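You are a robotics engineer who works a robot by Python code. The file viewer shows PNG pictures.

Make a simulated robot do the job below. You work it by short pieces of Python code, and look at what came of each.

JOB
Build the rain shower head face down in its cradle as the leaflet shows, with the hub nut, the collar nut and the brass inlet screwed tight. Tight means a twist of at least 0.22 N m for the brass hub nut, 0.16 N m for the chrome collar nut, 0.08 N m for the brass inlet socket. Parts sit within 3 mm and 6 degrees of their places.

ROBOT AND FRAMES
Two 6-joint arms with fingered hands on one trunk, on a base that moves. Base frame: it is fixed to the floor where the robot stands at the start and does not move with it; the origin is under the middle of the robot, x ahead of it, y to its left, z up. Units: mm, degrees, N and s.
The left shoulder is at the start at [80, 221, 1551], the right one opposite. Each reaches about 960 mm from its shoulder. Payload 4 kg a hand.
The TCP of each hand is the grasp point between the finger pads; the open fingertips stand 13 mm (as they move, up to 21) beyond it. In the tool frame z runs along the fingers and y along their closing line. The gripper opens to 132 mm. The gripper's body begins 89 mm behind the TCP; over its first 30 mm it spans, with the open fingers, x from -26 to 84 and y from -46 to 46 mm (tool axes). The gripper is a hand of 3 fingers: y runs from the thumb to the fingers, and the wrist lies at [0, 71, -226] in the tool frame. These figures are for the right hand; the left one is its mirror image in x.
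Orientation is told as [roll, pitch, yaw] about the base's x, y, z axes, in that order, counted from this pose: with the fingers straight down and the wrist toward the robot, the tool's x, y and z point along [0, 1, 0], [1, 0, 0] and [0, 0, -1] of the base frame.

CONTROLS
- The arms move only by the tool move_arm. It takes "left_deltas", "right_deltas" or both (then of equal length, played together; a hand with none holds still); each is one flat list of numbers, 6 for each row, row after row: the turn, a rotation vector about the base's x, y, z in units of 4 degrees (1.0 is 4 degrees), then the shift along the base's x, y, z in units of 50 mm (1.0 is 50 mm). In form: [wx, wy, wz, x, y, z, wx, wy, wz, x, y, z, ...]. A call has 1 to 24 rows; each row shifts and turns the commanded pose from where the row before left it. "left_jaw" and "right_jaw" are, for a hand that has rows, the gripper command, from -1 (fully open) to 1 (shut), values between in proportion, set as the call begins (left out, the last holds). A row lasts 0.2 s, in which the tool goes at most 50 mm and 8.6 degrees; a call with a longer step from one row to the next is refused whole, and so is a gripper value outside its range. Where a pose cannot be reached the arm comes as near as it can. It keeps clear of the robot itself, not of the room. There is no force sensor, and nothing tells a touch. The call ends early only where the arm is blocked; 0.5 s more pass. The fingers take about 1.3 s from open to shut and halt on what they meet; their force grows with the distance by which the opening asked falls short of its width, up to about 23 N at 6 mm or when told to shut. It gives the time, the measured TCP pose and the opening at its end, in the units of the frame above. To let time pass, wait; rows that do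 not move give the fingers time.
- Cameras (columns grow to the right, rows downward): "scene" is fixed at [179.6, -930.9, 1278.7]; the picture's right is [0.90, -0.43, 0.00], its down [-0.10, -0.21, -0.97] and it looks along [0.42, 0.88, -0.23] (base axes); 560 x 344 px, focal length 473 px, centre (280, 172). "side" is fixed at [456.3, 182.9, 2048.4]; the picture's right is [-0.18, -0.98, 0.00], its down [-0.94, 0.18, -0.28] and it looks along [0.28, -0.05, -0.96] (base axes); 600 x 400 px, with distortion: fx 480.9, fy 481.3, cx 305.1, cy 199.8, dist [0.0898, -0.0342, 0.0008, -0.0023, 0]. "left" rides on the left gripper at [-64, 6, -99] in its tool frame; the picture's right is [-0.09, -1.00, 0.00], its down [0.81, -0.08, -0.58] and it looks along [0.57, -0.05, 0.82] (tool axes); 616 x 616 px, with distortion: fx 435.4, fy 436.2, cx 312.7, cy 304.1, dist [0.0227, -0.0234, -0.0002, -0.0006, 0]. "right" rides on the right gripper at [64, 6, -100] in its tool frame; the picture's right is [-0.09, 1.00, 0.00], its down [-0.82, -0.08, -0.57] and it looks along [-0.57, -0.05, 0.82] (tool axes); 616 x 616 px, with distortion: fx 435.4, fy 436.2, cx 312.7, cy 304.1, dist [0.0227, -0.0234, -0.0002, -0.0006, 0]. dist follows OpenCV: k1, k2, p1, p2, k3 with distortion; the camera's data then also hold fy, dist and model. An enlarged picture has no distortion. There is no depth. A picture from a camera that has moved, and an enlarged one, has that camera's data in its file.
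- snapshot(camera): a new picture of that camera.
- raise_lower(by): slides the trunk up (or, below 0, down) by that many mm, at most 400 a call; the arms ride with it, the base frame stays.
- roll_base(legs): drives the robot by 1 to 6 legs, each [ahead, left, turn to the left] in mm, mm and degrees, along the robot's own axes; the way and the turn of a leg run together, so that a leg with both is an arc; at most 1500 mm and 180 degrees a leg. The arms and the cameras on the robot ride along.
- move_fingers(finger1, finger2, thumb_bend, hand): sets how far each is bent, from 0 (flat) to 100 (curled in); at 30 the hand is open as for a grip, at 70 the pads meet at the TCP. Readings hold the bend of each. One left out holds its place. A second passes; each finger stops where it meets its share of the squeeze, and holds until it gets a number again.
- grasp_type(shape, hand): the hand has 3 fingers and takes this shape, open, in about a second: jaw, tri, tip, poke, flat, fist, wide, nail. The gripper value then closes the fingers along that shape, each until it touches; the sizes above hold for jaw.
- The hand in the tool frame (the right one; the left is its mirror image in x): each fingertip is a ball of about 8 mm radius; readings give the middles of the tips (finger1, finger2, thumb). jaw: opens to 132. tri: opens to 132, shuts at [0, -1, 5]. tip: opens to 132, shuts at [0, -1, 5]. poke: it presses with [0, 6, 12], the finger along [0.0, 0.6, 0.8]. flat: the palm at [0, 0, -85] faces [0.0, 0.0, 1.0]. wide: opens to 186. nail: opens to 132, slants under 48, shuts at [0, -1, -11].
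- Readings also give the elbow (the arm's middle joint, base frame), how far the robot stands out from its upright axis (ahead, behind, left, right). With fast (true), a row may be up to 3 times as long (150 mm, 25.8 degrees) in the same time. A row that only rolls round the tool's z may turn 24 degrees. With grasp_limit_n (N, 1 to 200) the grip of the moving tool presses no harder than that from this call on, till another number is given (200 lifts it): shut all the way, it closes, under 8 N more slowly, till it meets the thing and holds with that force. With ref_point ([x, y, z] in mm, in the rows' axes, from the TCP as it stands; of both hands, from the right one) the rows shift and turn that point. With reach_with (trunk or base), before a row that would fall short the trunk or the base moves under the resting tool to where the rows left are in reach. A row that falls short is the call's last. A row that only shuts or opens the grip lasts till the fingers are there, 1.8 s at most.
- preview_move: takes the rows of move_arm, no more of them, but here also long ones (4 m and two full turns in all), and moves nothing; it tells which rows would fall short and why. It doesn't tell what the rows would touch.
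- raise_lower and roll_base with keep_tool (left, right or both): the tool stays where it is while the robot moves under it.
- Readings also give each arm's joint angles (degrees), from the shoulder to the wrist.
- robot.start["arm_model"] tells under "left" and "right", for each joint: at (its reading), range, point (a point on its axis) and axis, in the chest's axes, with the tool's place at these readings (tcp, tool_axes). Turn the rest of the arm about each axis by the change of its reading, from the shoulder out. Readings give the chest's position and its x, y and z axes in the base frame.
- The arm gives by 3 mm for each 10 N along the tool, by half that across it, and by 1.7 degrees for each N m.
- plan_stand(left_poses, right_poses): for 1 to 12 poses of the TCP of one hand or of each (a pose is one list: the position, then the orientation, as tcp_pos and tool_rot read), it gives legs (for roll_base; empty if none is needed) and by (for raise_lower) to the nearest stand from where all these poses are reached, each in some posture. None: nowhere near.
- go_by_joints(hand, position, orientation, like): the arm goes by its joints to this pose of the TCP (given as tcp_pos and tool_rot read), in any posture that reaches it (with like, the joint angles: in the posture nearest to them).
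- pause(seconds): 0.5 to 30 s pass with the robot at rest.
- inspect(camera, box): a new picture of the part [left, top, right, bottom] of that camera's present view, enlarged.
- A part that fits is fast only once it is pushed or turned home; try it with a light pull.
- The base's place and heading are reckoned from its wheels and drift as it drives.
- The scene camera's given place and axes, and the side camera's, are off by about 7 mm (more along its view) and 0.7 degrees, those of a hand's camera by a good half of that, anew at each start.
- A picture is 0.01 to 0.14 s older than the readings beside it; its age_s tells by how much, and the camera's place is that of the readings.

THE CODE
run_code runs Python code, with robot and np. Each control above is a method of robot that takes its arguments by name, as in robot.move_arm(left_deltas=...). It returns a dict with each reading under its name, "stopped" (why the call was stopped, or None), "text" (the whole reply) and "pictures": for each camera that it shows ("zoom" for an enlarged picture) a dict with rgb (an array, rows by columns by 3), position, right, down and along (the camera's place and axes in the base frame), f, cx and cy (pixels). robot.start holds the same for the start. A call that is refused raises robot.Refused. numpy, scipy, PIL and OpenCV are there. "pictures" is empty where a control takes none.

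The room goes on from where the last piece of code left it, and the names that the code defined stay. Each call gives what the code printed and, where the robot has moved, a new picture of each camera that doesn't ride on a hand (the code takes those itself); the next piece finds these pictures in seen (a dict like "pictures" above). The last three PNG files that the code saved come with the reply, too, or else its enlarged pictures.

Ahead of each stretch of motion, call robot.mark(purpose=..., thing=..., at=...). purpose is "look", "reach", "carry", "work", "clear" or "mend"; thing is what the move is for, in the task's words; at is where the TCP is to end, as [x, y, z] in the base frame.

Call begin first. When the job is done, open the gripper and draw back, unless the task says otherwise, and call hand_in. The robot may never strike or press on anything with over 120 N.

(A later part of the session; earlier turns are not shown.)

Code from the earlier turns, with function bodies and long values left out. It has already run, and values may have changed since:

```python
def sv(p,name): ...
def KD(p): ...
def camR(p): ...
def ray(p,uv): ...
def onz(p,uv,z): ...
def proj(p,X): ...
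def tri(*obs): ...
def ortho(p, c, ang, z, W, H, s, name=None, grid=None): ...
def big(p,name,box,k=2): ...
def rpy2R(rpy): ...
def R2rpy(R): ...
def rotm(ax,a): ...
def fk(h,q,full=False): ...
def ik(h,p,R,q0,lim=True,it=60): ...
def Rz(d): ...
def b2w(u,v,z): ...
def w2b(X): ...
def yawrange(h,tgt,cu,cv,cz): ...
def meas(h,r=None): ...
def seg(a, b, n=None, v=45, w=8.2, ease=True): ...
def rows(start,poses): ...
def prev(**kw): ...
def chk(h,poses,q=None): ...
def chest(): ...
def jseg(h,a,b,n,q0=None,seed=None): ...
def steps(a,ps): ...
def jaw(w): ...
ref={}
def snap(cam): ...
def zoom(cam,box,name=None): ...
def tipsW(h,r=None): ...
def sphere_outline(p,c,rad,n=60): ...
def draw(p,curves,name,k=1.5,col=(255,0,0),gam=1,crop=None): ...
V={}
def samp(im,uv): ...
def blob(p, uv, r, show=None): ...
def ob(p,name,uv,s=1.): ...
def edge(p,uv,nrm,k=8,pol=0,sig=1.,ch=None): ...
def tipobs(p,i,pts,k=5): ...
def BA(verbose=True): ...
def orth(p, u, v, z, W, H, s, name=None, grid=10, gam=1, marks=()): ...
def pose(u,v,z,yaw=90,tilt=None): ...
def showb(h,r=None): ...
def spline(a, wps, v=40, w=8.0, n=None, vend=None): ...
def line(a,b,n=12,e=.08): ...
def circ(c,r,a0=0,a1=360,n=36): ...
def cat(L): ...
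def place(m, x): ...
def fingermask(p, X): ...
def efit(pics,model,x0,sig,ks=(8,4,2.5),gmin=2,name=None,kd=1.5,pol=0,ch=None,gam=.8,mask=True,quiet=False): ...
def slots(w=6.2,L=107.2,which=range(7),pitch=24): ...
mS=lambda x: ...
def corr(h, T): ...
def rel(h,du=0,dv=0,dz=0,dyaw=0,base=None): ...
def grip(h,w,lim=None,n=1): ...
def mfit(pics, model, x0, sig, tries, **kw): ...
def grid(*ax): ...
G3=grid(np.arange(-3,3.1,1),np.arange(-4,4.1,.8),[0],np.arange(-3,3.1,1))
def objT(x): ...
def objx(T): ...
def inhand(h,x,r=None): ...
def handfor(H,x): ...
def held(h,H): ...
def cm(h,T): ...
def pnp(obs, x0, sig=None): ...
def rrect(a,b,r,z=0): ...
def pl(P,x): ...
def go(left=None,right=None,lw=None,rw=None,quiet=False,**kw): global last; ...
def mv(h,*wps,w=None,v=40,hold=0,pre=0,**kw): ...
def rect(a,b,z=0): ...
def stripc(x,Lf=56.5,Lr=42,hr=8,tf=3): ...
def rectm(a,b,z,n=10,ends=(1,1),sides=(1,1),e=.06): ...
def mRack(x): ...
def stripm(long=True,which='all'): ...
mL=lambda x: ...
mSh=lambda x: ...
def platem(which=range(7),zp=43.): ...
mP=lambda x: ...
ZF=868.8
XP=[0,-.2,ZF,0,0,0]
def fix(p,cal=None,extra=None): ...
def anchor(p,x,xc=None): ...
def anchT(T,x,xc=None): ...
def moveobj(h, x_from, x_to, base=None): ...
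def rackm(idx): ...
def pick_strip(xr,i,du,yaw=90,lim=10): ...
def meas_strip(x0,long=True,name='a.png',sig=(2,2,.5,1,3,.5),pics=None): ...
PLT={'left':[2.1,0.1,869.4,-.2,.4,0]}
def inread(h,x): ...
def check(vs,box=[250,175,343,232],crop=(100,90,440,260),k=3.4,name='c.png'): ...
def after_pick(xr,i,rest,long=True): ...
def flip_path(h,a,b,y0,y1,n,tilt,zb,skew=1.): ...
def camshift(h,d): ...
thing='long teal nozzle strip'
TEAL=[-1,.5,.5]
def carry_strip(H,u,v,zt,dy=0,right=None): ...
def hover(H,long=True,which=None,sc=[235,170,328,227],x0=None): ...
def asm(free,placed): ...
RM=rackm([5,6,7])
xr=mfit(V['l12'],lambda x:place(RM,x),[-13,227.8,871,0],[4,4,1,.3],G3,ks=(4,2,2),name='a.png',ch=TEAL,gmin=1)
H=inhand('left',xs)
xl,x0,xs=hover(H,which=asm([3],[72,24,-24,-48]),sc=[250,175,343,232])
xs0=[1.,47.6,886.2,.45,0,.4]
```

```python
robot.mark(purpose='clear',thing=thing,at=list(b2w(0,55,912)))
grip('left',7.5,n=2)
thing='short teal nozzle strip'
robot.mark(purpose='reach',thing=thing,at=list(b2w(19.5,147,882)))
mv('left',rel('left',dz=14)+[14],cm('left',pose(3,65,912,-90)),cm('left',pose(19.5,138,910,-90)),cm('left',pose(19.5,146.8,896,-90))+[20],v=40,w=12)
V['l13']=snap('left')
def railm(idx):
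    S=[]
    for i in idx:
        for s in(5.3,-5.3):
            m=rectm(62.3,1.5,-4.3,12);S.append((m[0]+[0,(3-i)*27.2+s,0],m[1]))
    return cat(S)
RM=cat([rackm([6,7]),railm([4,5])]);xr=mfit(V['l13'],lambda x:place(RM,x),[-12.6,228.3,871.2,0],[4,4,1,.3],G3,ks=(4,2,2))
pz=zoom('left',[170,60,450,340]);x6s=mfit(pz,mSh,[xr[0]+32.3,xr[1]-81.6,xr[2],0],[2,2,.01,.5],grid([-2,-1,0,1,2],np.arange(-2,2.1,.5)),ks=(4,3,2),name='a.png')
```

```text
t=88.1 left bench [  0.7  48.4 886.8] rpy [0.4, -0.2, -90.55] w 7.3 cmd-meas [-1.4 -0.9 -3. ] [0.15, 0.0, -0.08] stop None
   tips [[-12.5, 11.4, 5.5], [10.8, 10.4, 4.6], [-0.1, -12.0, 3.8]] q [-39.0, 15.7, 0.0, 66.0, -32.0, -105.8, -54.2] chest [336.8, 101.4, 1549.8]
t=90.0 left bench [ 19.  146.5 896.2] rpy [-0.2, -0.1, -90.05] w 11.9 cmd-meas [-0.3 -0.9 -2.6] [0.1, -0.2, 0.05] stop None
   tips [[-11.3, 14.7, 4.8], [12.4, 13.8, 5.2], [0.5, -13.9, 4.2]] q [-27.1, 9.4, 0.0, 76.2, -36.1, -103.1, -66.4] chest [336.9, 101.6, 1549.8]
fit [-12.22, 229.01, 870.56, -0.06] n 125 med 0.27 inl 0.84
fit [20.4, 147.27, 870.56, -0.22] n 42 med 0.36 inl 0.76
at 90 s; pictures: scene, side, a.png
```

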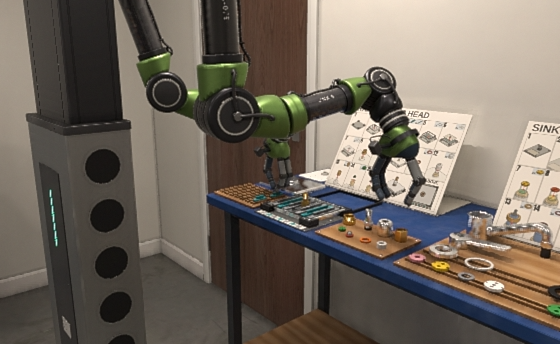

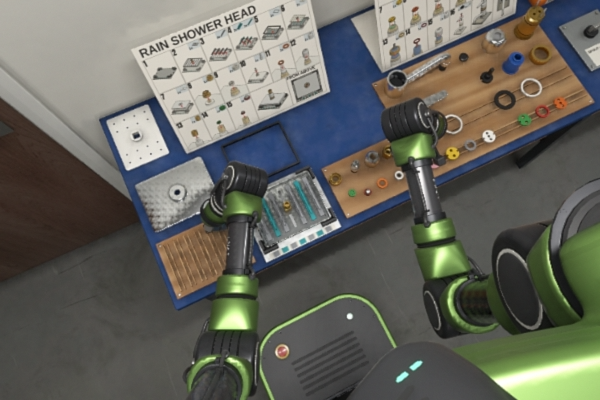

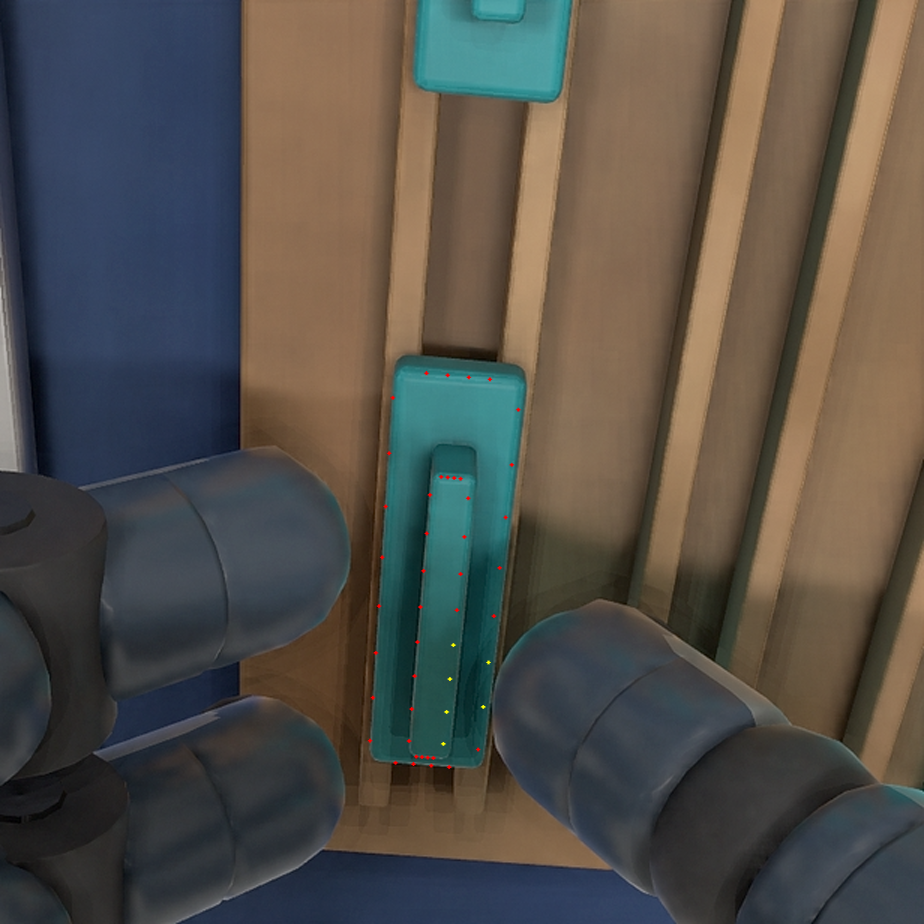

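```python
mv('left',corr('left',pose(20.2,146.9,870.7+11.8,-90.1))+[12],quiet=True);grip('left',0,lim=10)
xs,pz=meas_strip([20.2,147.3,871.2,0,0,0],False,name=None,sig=(1,2,.02,1,2,.05));H=inhand('left',xs);print(H[0]);H[0][1]=.2
PLT['left']=[-.8,-.3,870.3,-.1,-.3,0]
carry_strip(H,34.8,-.2,914,-2)
xl,x0,xs=hover(H,long=False,which=asm([3],[48,24,-24,-48]),sc=[260,178,353,235])
```

```text
t=92.4 left bench [ 20.1 146.3 882. ] rpy [-0.2, -0.1, -90.05] w 0.5 cmd-meas [-0.1 -0.3 -2.1] [0.2, -0.4, 0.0] stop None
   tips [[-12.3, 8.4, 5.4], [11.5, 7.6, 4.5], [0.4, -8.7, 4.2]] q [-27.1, 10.1, 0.0, 72.9, -35.8, -101.0, -64.9] chest [336.8, 101.7, 1549.8]
fit [18.89, 147.45, 871.2, -0.49, 6.1, -0.0] n 27 med 0.64 inl 0.7
[-1.1 -1.2 10.8]
t=94.4 left bench [ 34.8  -1.4 897.8] rpy [-0.2, -2.5, -89.75] w 0.6 cmd-meas [-0.4  0.6 -2.4] [-0.04, -0.03, 0.09] stop None
   tips [[-12.3, 8.4, 5.4], [11.8, 6.9, 4.1], [0.4, -8.7, 4.2]] q [-39.8, 25.6, 0.0, 53.5, -28.7, -103.2, -51.2] chest [337.1, 99.6, 1551.3]
fit [-1.01, 0.1, 871.76, -0.1, -0.37, 0.03] n 197 med 0.5 inl 0.72
pred [34.62, -2.36, 884.07, -0.09, 4.07, -0.0]
fit [34.71, -1.23, 884.07, -0.42, 2.15, -0.01] n 14 med 0.22 inl 1.0
at 94 s; pictures: scene, side, c.png, a.png, b.png
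```

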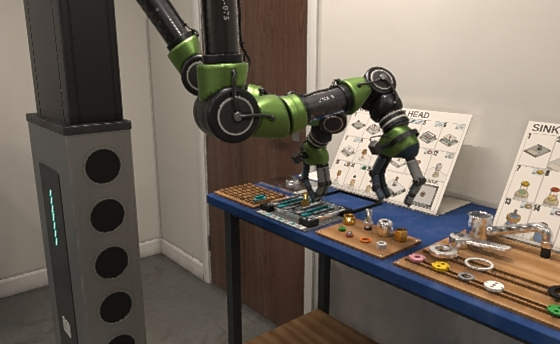

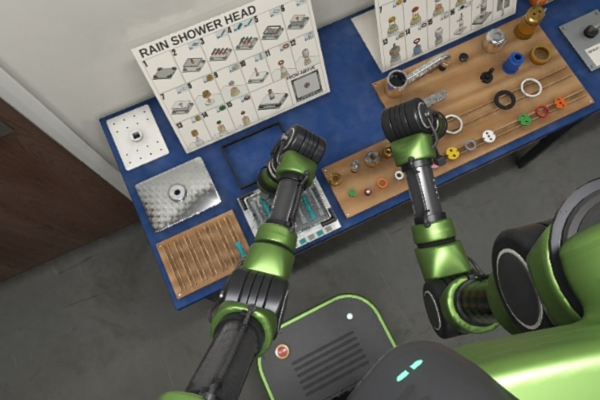

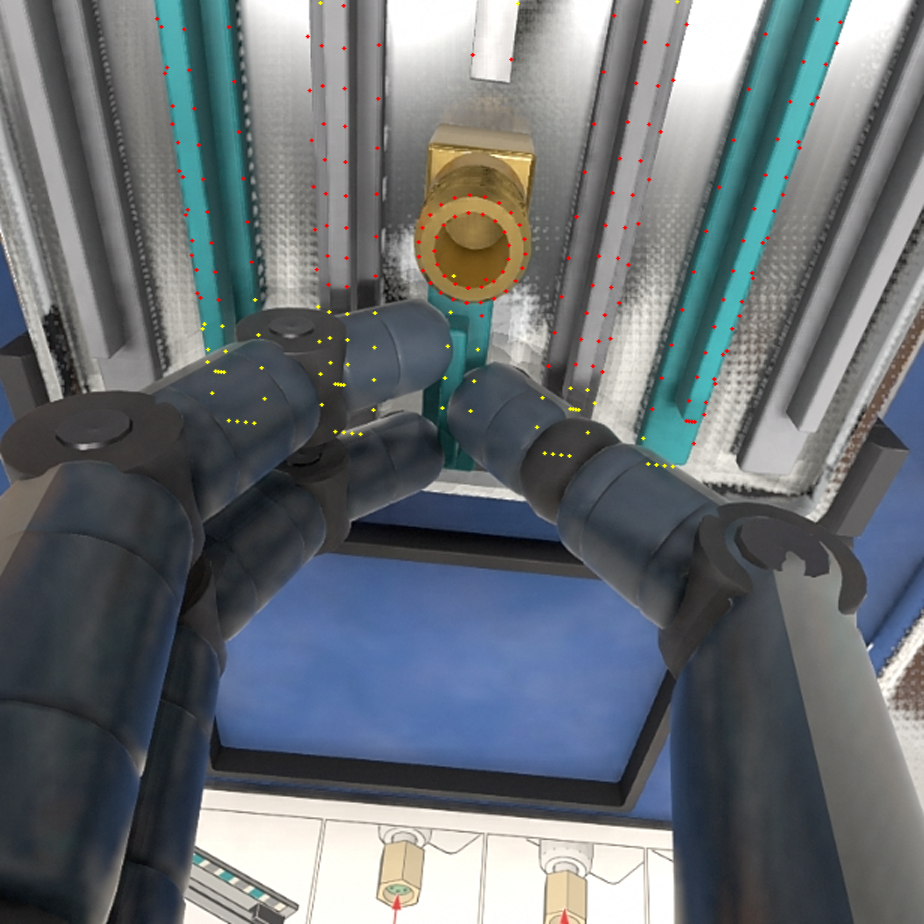

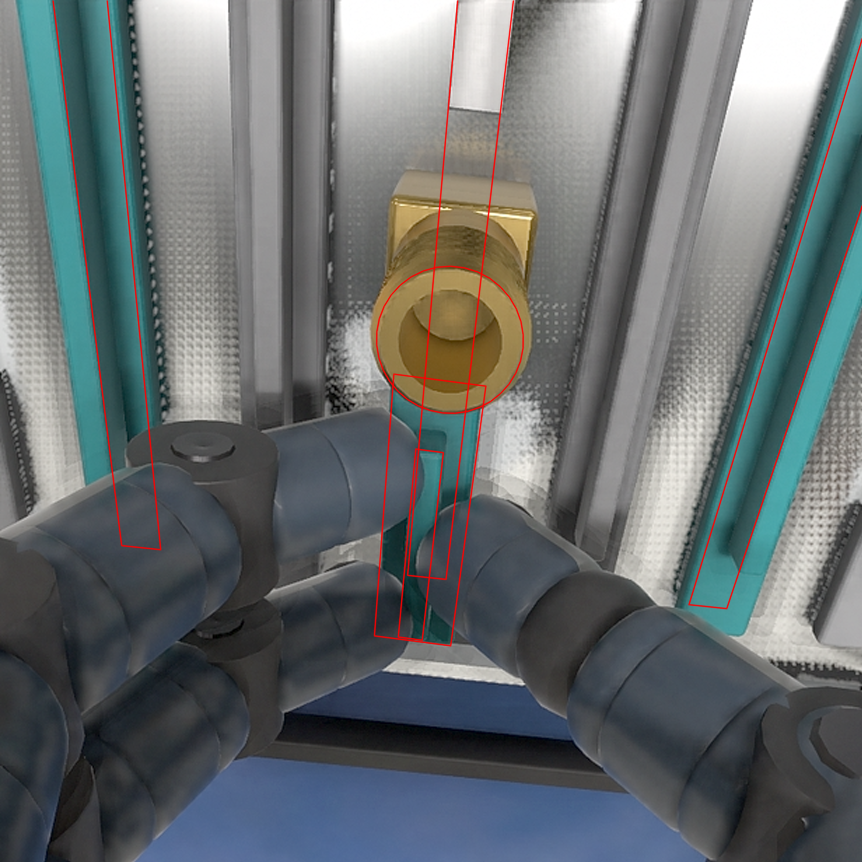

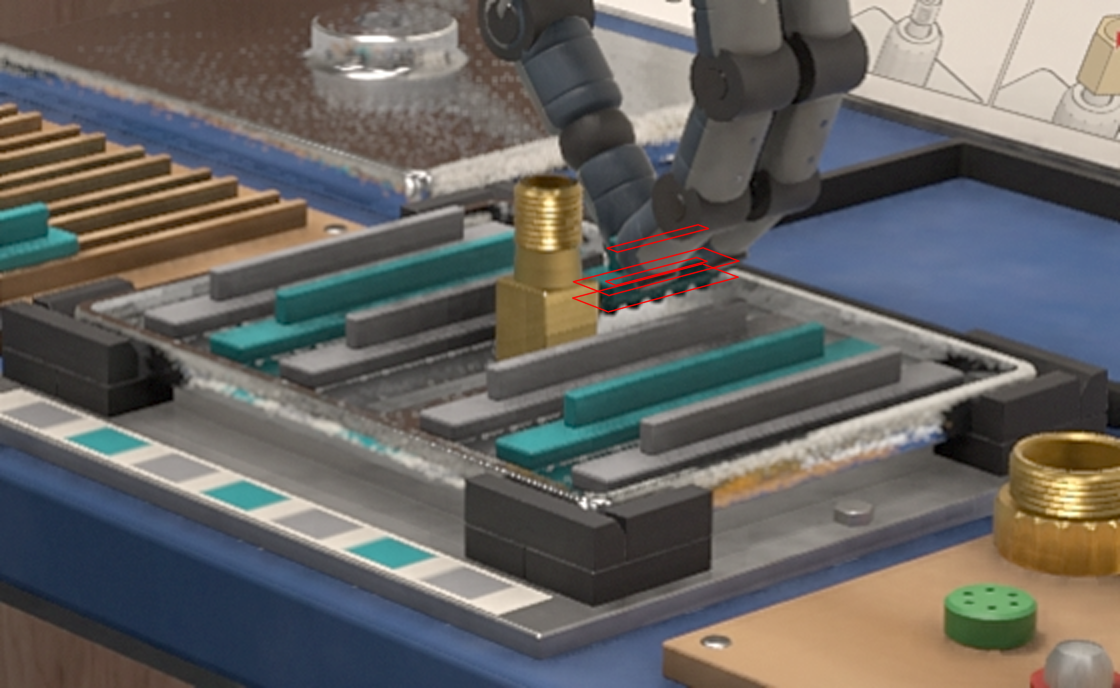

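```python
q=anchor(V['r1'],[161.61,-251.98,855.56,.2,.06,-.29]);print(w2b(onz(q,np.array((458,80))/1.5,ZF)),w2b(onz(q,np.array((472,261))/1.5,ZF)),w2b(onz(q,np.array((493,489))/1.5,ZF)),w2b(onz(q,np.array((341,87))/1.5,ZF)))
pz=zoom('left',[95,0,515,420]);print(w2b(onz(anchor(pz,xl),np.array((475,111))/1.4,ZF)))
xs0=[34.7,-1.4,884.6,-.4,2.5,0]
mv('left',moveobj('left',xs0,[34.0,-.3,880.5,0,2.5,0])+[4],moveobj('left',xs0,[34.0,-.3,872.6,0,2.5,0])+[5])
p=check([(34,)],box=[260,178,353,235],crop=(200,70,460,220),k=4);sv(snap('left'),'a.png')
```

```text
[-52.3  -0.  868.8] [-15.5  -0.4 868.8] [ 52.1  -0.  868.8] [-53.2 -23.9 868.8]
[-15.4  -0.  868.8]
t=95.7 left bench [ 33.8  -0.  885.3] rpy [-0.2, -2.7, -89.25] w 0.8 cmd-meas [-0.1  0.4 -1.9] [0.16, -0.04, -0.01] stop None
   tips [[-12.3, 8.4, 5.4], [11.8, 6.9, 4.1], [0.4, -8.7, 4.2]] q [-39.7, 26.4, 0.0, 50.1, -28.3, -101.1, -49.6] chest [337.3, 99.4, 1551.3]
at 96 s; pictures: scene, side, c.png, a.png
```

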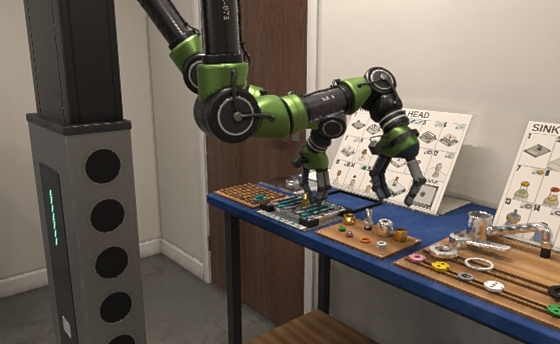

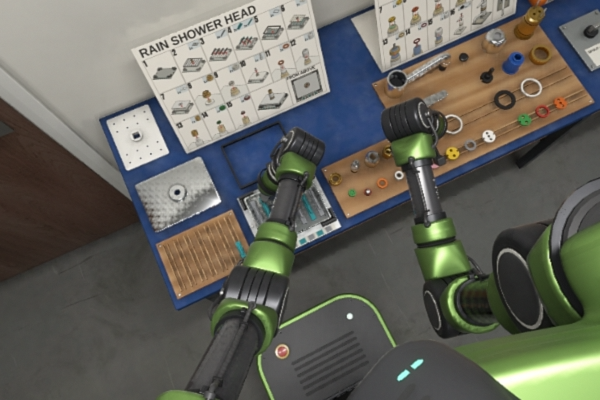

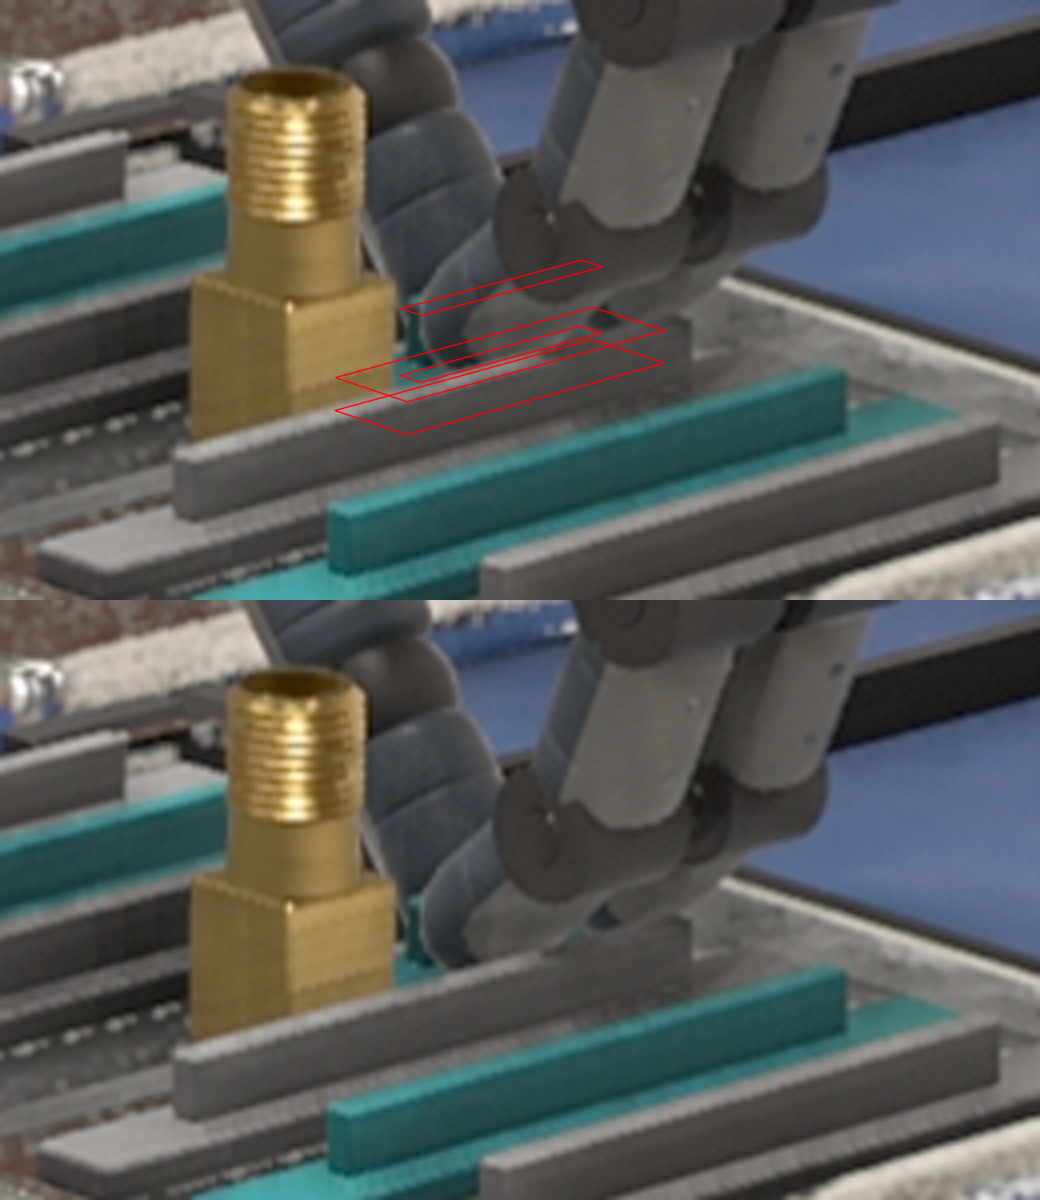

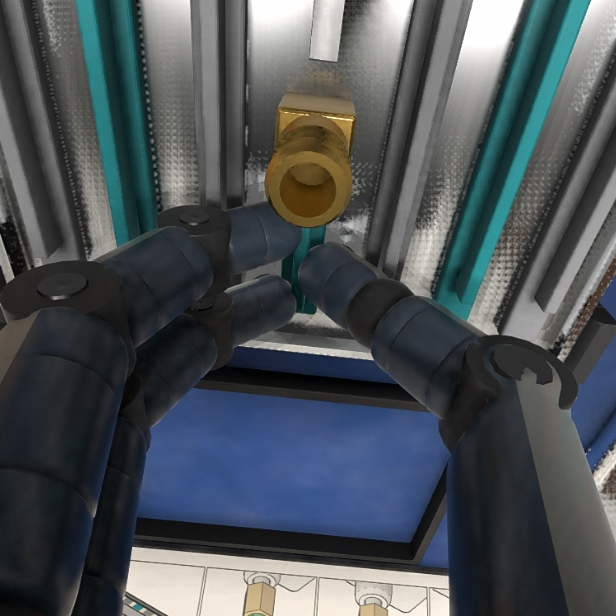

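```python
robot.mark(purpose='clear',thing=thing,at=list(b2w(35,10,912)))
grip('left',7.5,n=2)
robot.mark(purpose='reach',thing=thing,at=list(b2w(-44.5,147,882)))
mv('left',rel('left',dz=14)+[14],cm('left',pose(35,20,912,-90)),cm('left',pose(30,55,915,-90)),cm('left',pose(-44.5,138,910,-90)),cm('left',pose(-44.5,146.6,896,-90))+[20],v=40,w=12)
V['l14']=snap('left')
RM=cat([rackm([7]),railm([4,5,6])]);xr=mfit(V['l14'],lambda x:place(RM,x),[-12.6,228.3,871,0],[4,4,1,.3],G3,ks=(4,2,2))
pz=zoom('left',[170,60,450,340]);x7s=mfit(pz,mSh,[xr[0]-32.3,xr[1]-81.6,xr[2],0],[2,2,.01,.5],grid([-2,-1,0,1,2],np.arange(-2,2.1,.5)),ks=(4,3,2),name='a.png')
p=check([(33.8,),48],box=[260,178,353,235],crop=(100,70,460,220),k=3.2)
```

```text
t=97.8 left bench [ 35.1   1.6 885.8] rpy [-0.2, -2.7, -89.25] w 7.9 cmd-meas [-1.4 -1.3 -2.4] [0.16, -0.04, -0.01] stop None
   tips [[-11.6, 11.7, 5.2], [12.1, 10.9, 4.2], [0.1, -11.9, 2.5]] q [-39.6, 26.3, 0.0, 50.3, -28.3, -101.2, -49.7] chest [337.0, 99.3, 1551.3]
t=100.2 left bench [-44.2 146.8 896.8] rpy [-0.1, -0.2, -89.95] w 10.8 cmd-meas [-1.1 -1.4 -3.2] [0.2, -0.1, -0.05] stop None
   tips [[-11.8, 14.0, 4.9], [12.5, 13.6, 5.7], [-0.3, -14.4, 4.2]] q [-31.3, 0.3, 0.0, 87.2, -35.1, -107.0, -63.8] chest [336.7, 99.8, 1551.3]
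fit [-12.62, 228.7, 869.81, 0.03] n 182 med 0.44 inl 0.8
fit [-44.75, 147.04, 869.81, -0.16] n 42 med 0.38 inl 0.62
at 100 s; pictures: scene, side, a.png, c.png
```

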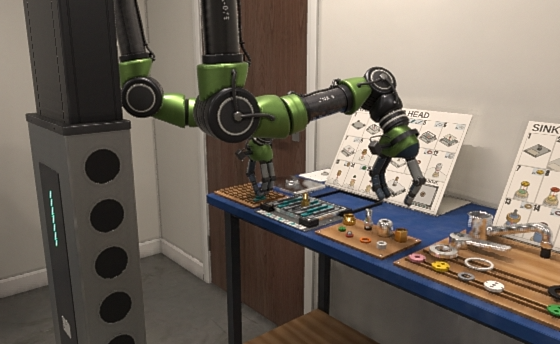

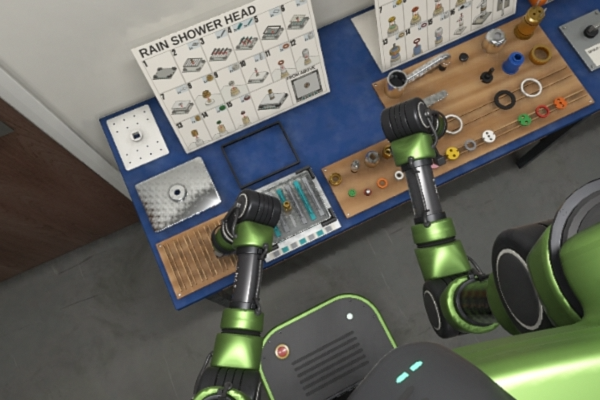

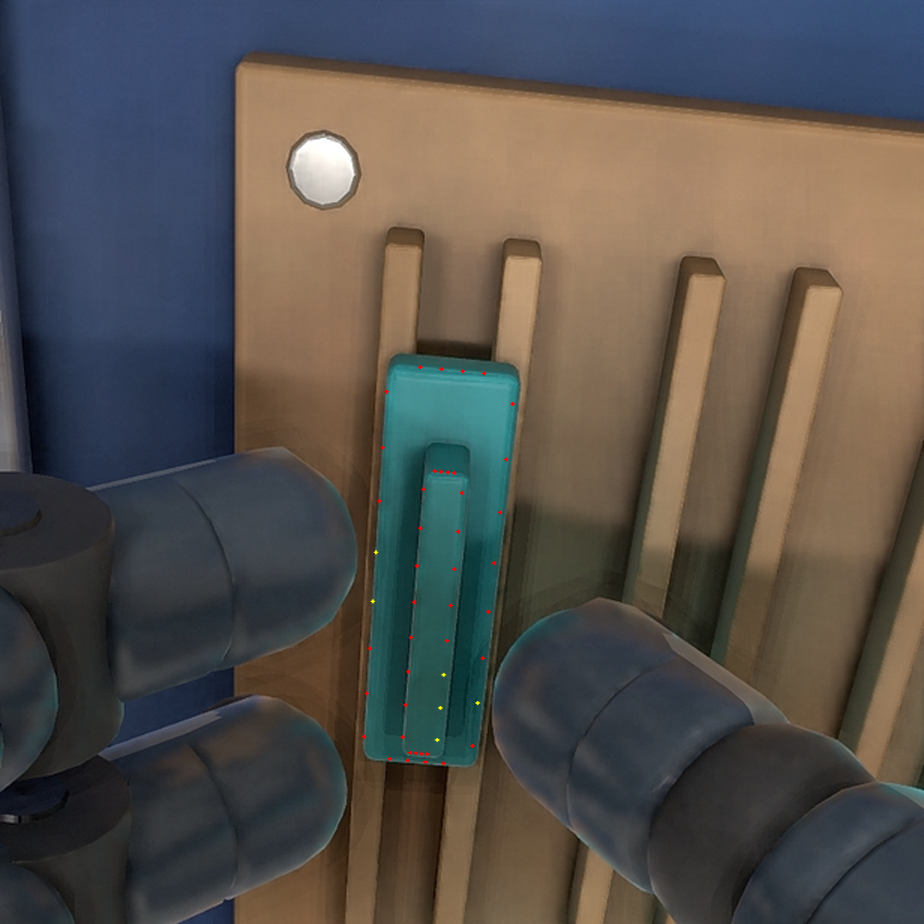

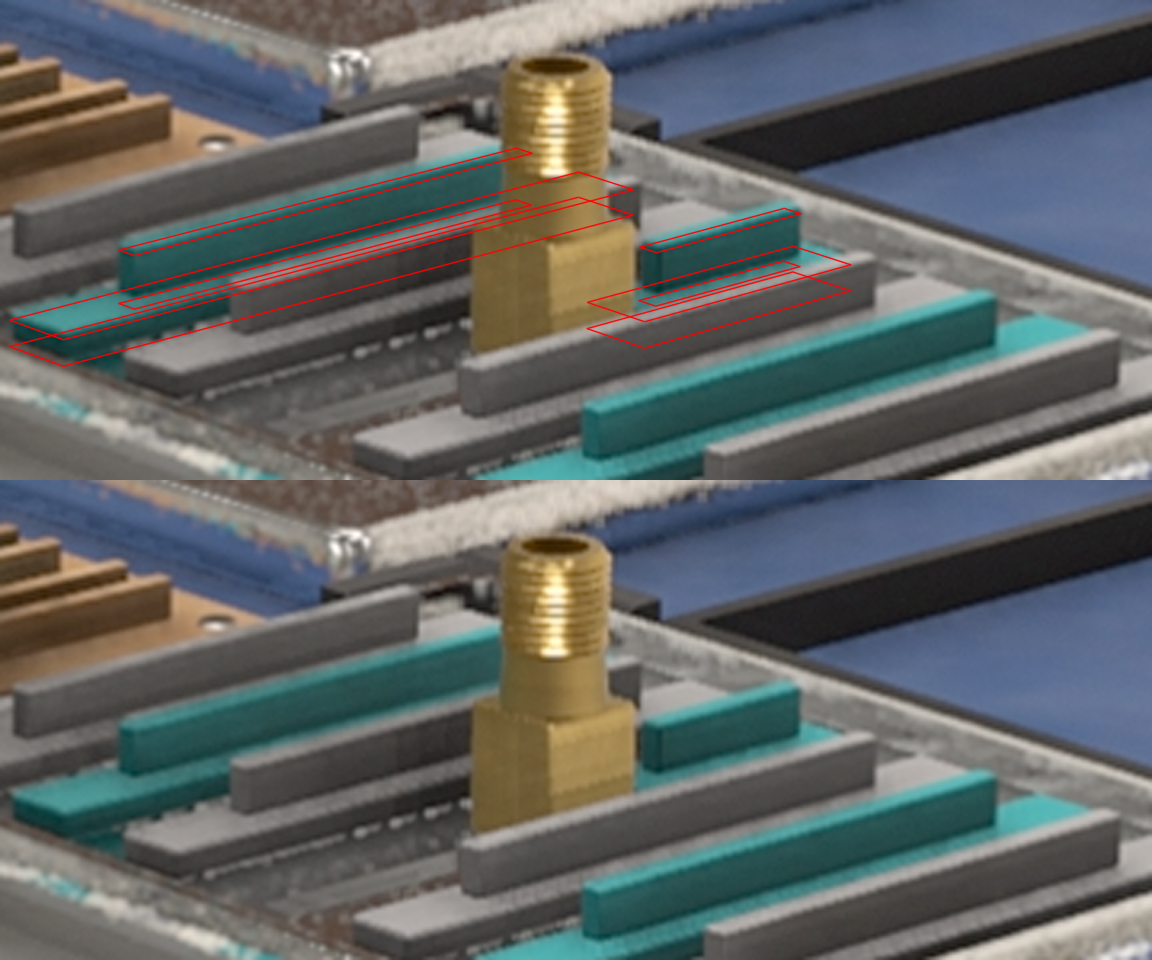

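```python
mv('left',corr('left',pose(-44.7,146.6,870.1+11.8,-90.1))+[12],quiet=True);grip('left',0,lim=10)
xs,pz=meas_strip([-44.8,147.0,870.8,0,0,0],False,name=None,sig=(1,2,.02,1,2,.05));H=inhand('left',xs);print(H[0]);H[0][1]=-.6
carry_strip(H,-34.5,-.2,912,-5)
xl,x0,xs=hover(H,long=False,which=asm([3],[48,24,-24,-48]),sc=[255,178,348,235])
```

```text
t=102.2 left bench [-44.3 146.3 881.5] rpy [-0.1, -0.2, -89.95] w 1.7 cmd-meas [-1.5 -1.1 -2.8] [0.4, -0.2, -0.2] stop None
   tips [[-11.5, 8.8, 4.8], [12.3, 8.0, 5.2], [0.3, -9.8, 4.6]] q [-31.4, 0.7, 0.0, 84.2, -34.7, -104.9, -62.2] chest [335.6, 100.7, 1550.4]
fit [-43.81, 147.55, 870.8, 0.25, 2.34, -0.0] n 32 med 0.96 inl 0.59
[ 0.5 -1.3 10.7]
t=104.2 left bench [-36.1  -1.1 896.5] rpy [-0.2, -1.4, -90.65] w 0.4 cmd-meas [-0.5 -0.6 -1.2] [0.26, -0.09, 0.36] stop None
   tips [[-12.5, 8.4, 4.8], [12.0, 7.2, 4.4], [-0.4, -8.9, 3.3]] q [-45.8, 15.9, 0.0, 67.7, -28.2, -110.5, -49.0] chest [336.1, 100.4, 1550.4]
fit [-0.96, 0.62, 870.52, 0.3, 0.09, 0.01] n 147 med 0.32 inl 0.83
pred [-34.63, -1.4, 884.08, -0.76, 1.06, 0.07]
fit [-35.92, -0.89, 884.07, 0.36, 7.05, 0.08] n 17 med 0.34 inl 0.88
at 104 s; pictures: scene, side, c.png, a.png, b.png
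```

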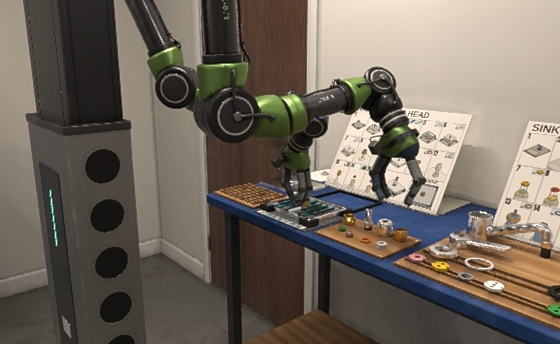

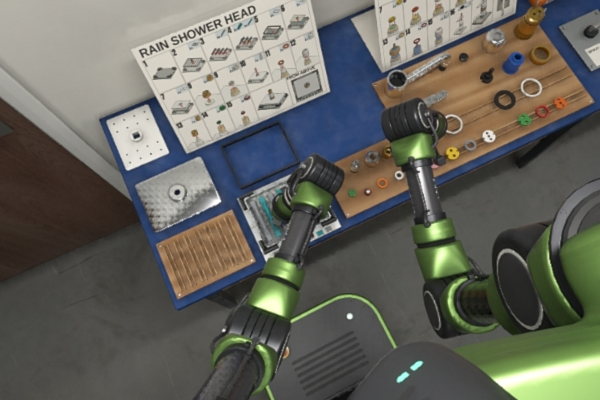

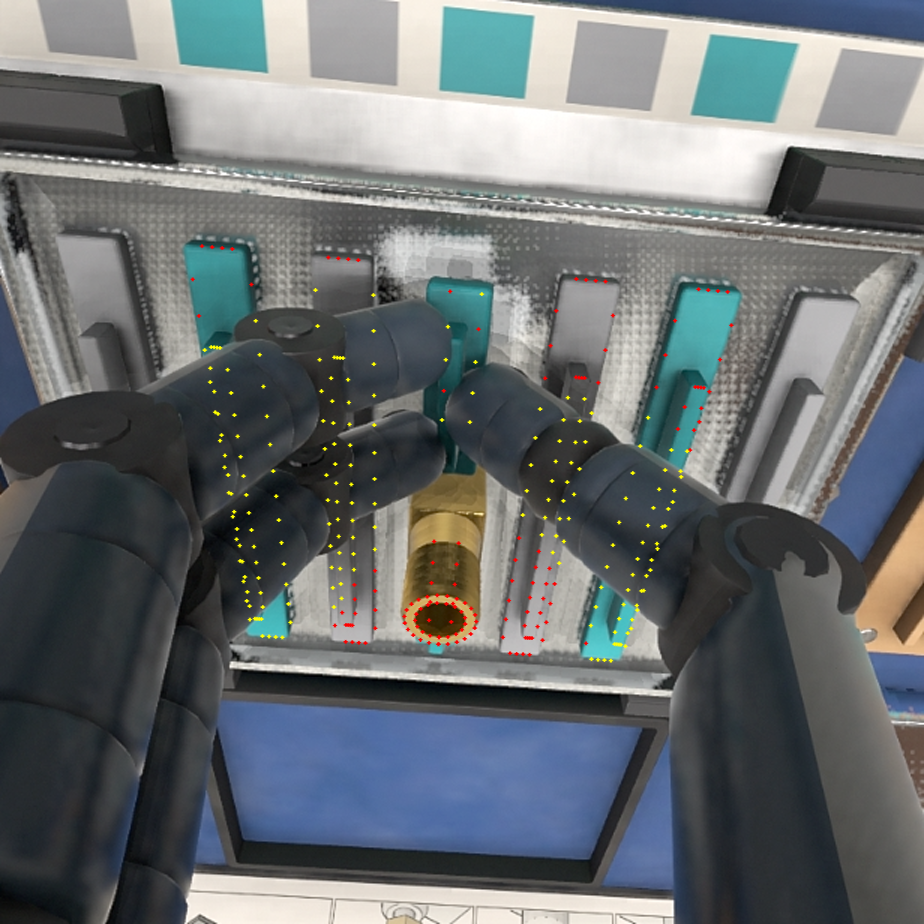

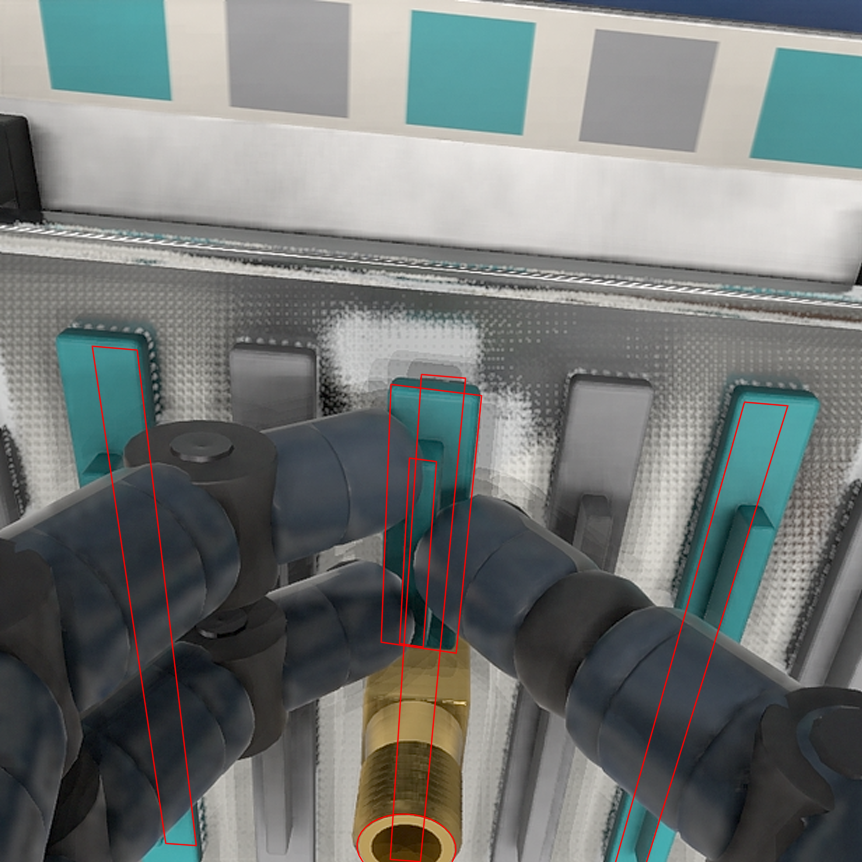

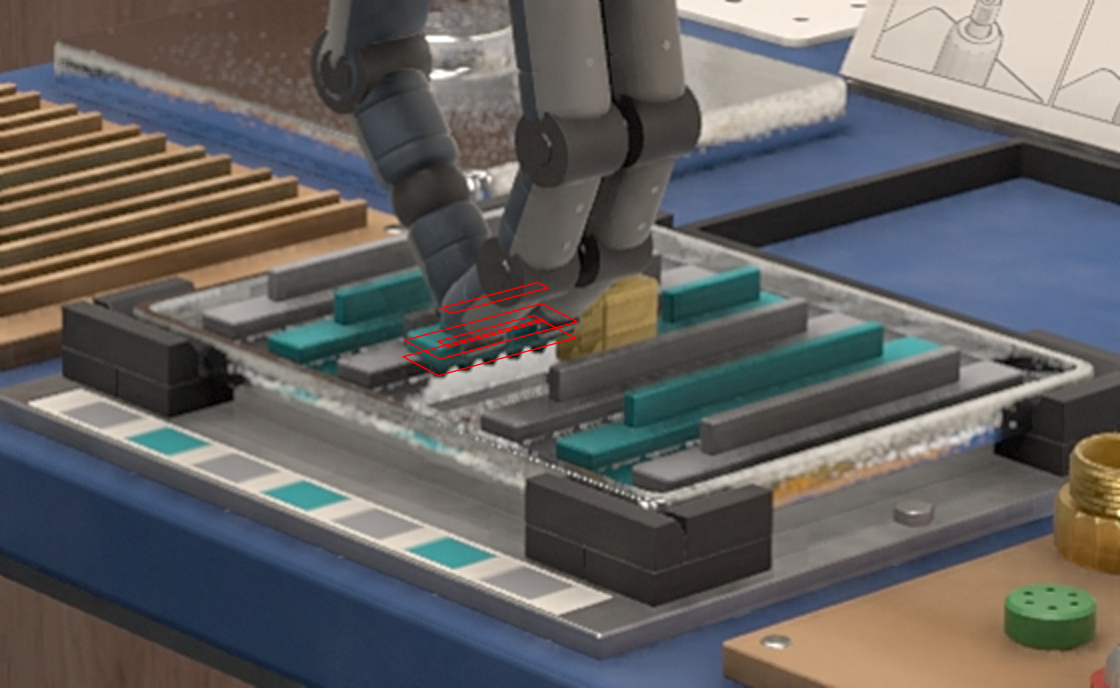

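```python
xs0=[-35.3,-1.0,884.6,.2,2.5,0]
mv('left',moveobj('left',xs0,[-33.8,-.3,880.5,0,2.5,0])+[4],moveobj('left',xs0,[-33.8,-.3,872.6,0,2.5,0])+[5])
p=check([(-33.8,)],box=[255,178,348,235],crop=(160,100,420,250),k=4);sv(zoom('left',[95,0,515,420]),'a.png')
```

```text
t=105.4 left bench [-34.3  -1.1 885.2] rpy [-0.2, -1.4, -90.65] w 0.5 cmd-meas [-0.8  0.1 -1.9] [0.26, -0.08, 0.16] stop None
   tips [[-12.5, 8.4, 4.8], [12.0, 7.2, 4.4], [-0.4, -8.9, 3.3]] q [-45.5, 16.6, 0.0, 64.9, -27.9, -108.4, -48.2] chest [335.7, 99.6, 1549.5]
at 105 s; pictures: scene, side, c.png, a.png
```

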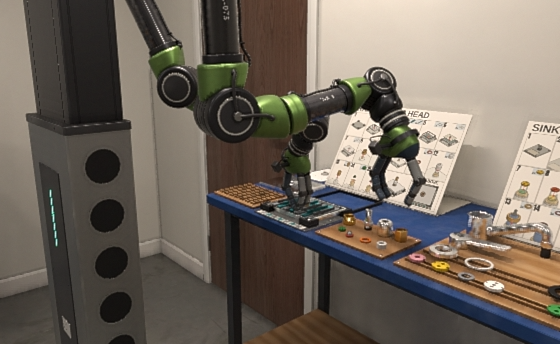

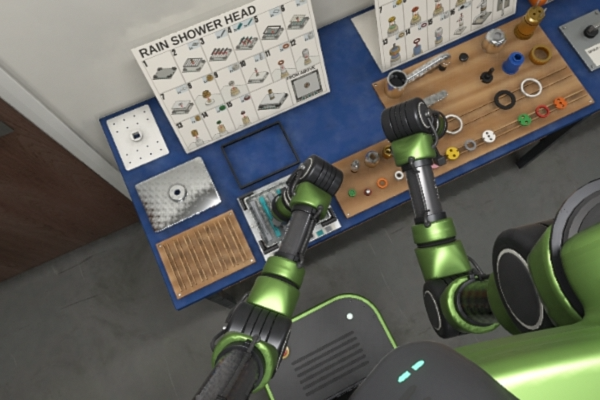

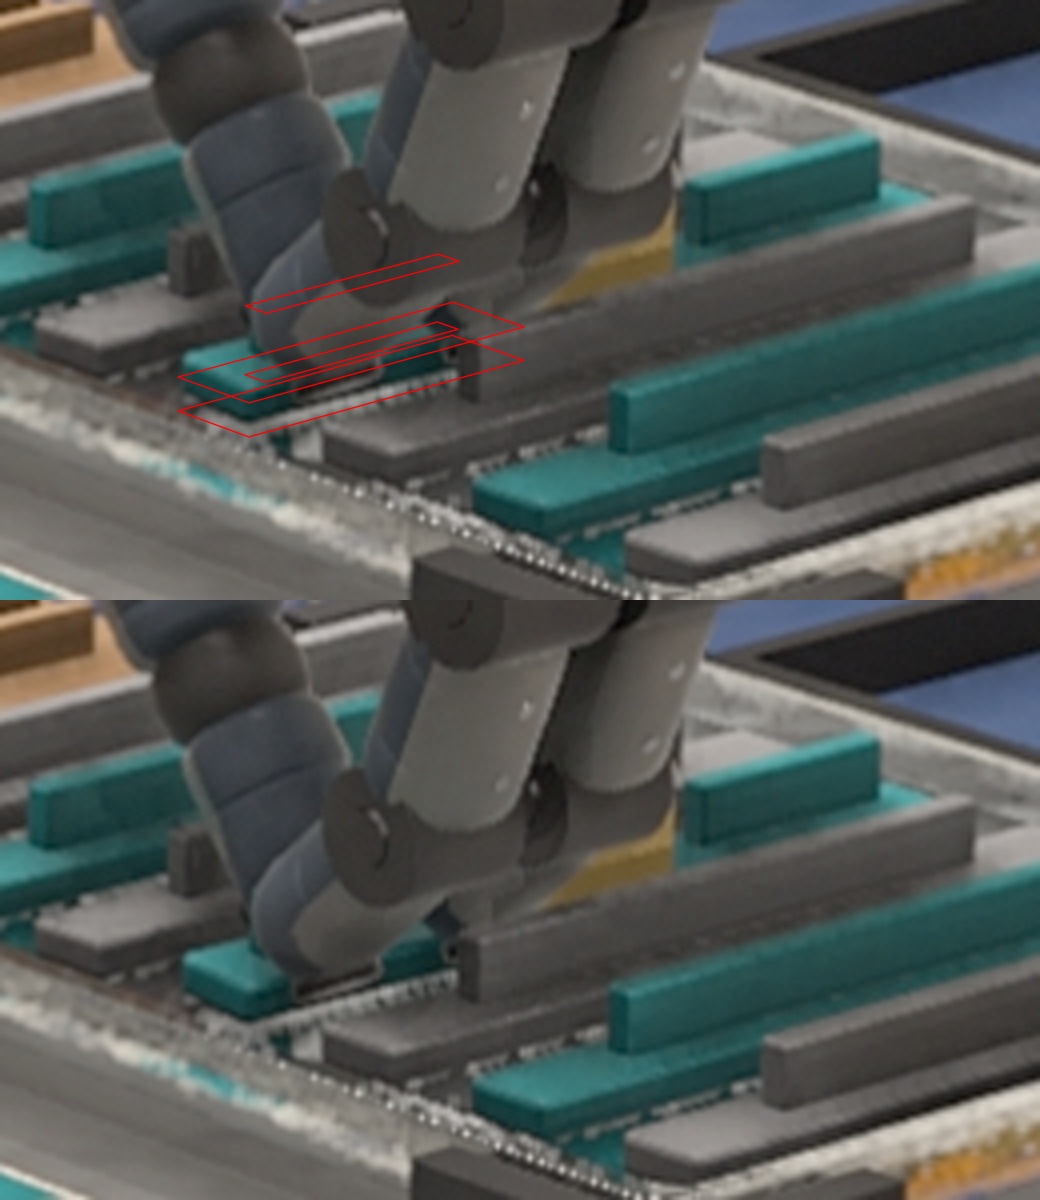

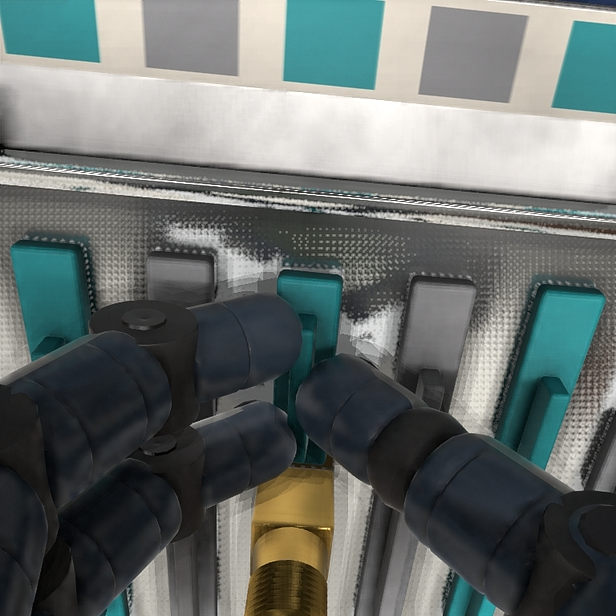

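```python
V['gs']=zoom('scene',[305,178,398,235]);V['gd']=zoom('side',[212,115,312,195])
orth(V['gd'],166,0,863,200,160,5.5,'a.png',gam=.6,grid=5)
cur=[pl(rect(64.5,84.5,0),[166,0,852.5,0]),pl(rect(64.5,84.5,10),[166,0,852.5,0]),pl(rect(60,80,10),[166,0,852.5,0])]
draw(fix(ref['g']),cur,'b.png',k=2,gam=.6)
q=anchor(V['r1'],[161.61,-251.98,855.56,.2,.06,-.29]);q['cam']='x';orth(V['sd4'],0,0,876,200,160,5.5,'c.png',grid=5)
```

```text
Traceback (most recent call last):
  File "code73", line 5, in <module>
    draw(fix(ref['g']),cur,'b.png',k=2,gam=.6)
         ~~~^^^^^^^^^^
  File "code46", line 4, in fix
    def fix(p,cal=None,extra=None): return p if p.get('fixed') else _fix(p,cal,extra)
                                                                    ~~~~^^^^^^^^^^^^^
  File "code21", line 4, in fix
    x=CAL[p['cam']] if cal is None else cal
          ~^^^^^^^
KeyError: 'cam'
at 105 s; pictures: a.png
```

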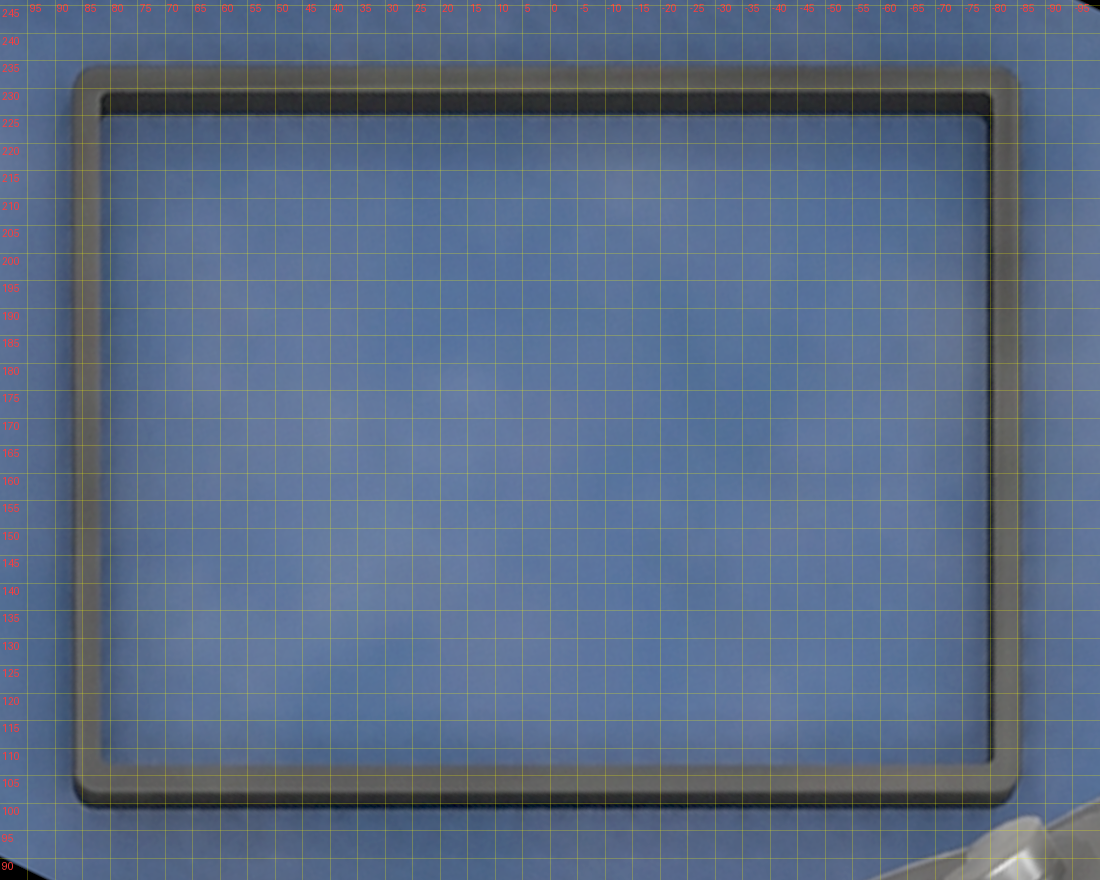

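```python
for k in ref: ref[k]['cam']='scene'
xg=[168,.8,852.5,0]
cur=[pl(rect(66,86,0),xg),pl(rect(66,86,10),xg),pl(rect(61,81,10),xg)]
V['gs']=zoom('scene',[298,175,391,232])
draw(fix(V['gs']),cur,'b.png',k=2,gam=.6)
orth(V['sd4'],0,0,876,200,160,5.5,'c.png',grid=5)
q=anchor(V['r1'],[161.61,-251.98,855.56,.2,.06,-.29])
draw(q,[pl(rrect(70,90,6,7.5),XP),pl(rrect(67.5,87.5,4,7.5),XP),pl(rrect(67.5,87.5,4,0),XP)],'a.png',k=2.4,crop=(0,0,450,400))
```

```text
at 105 s; pictures: b.png, c.png, a.png
```

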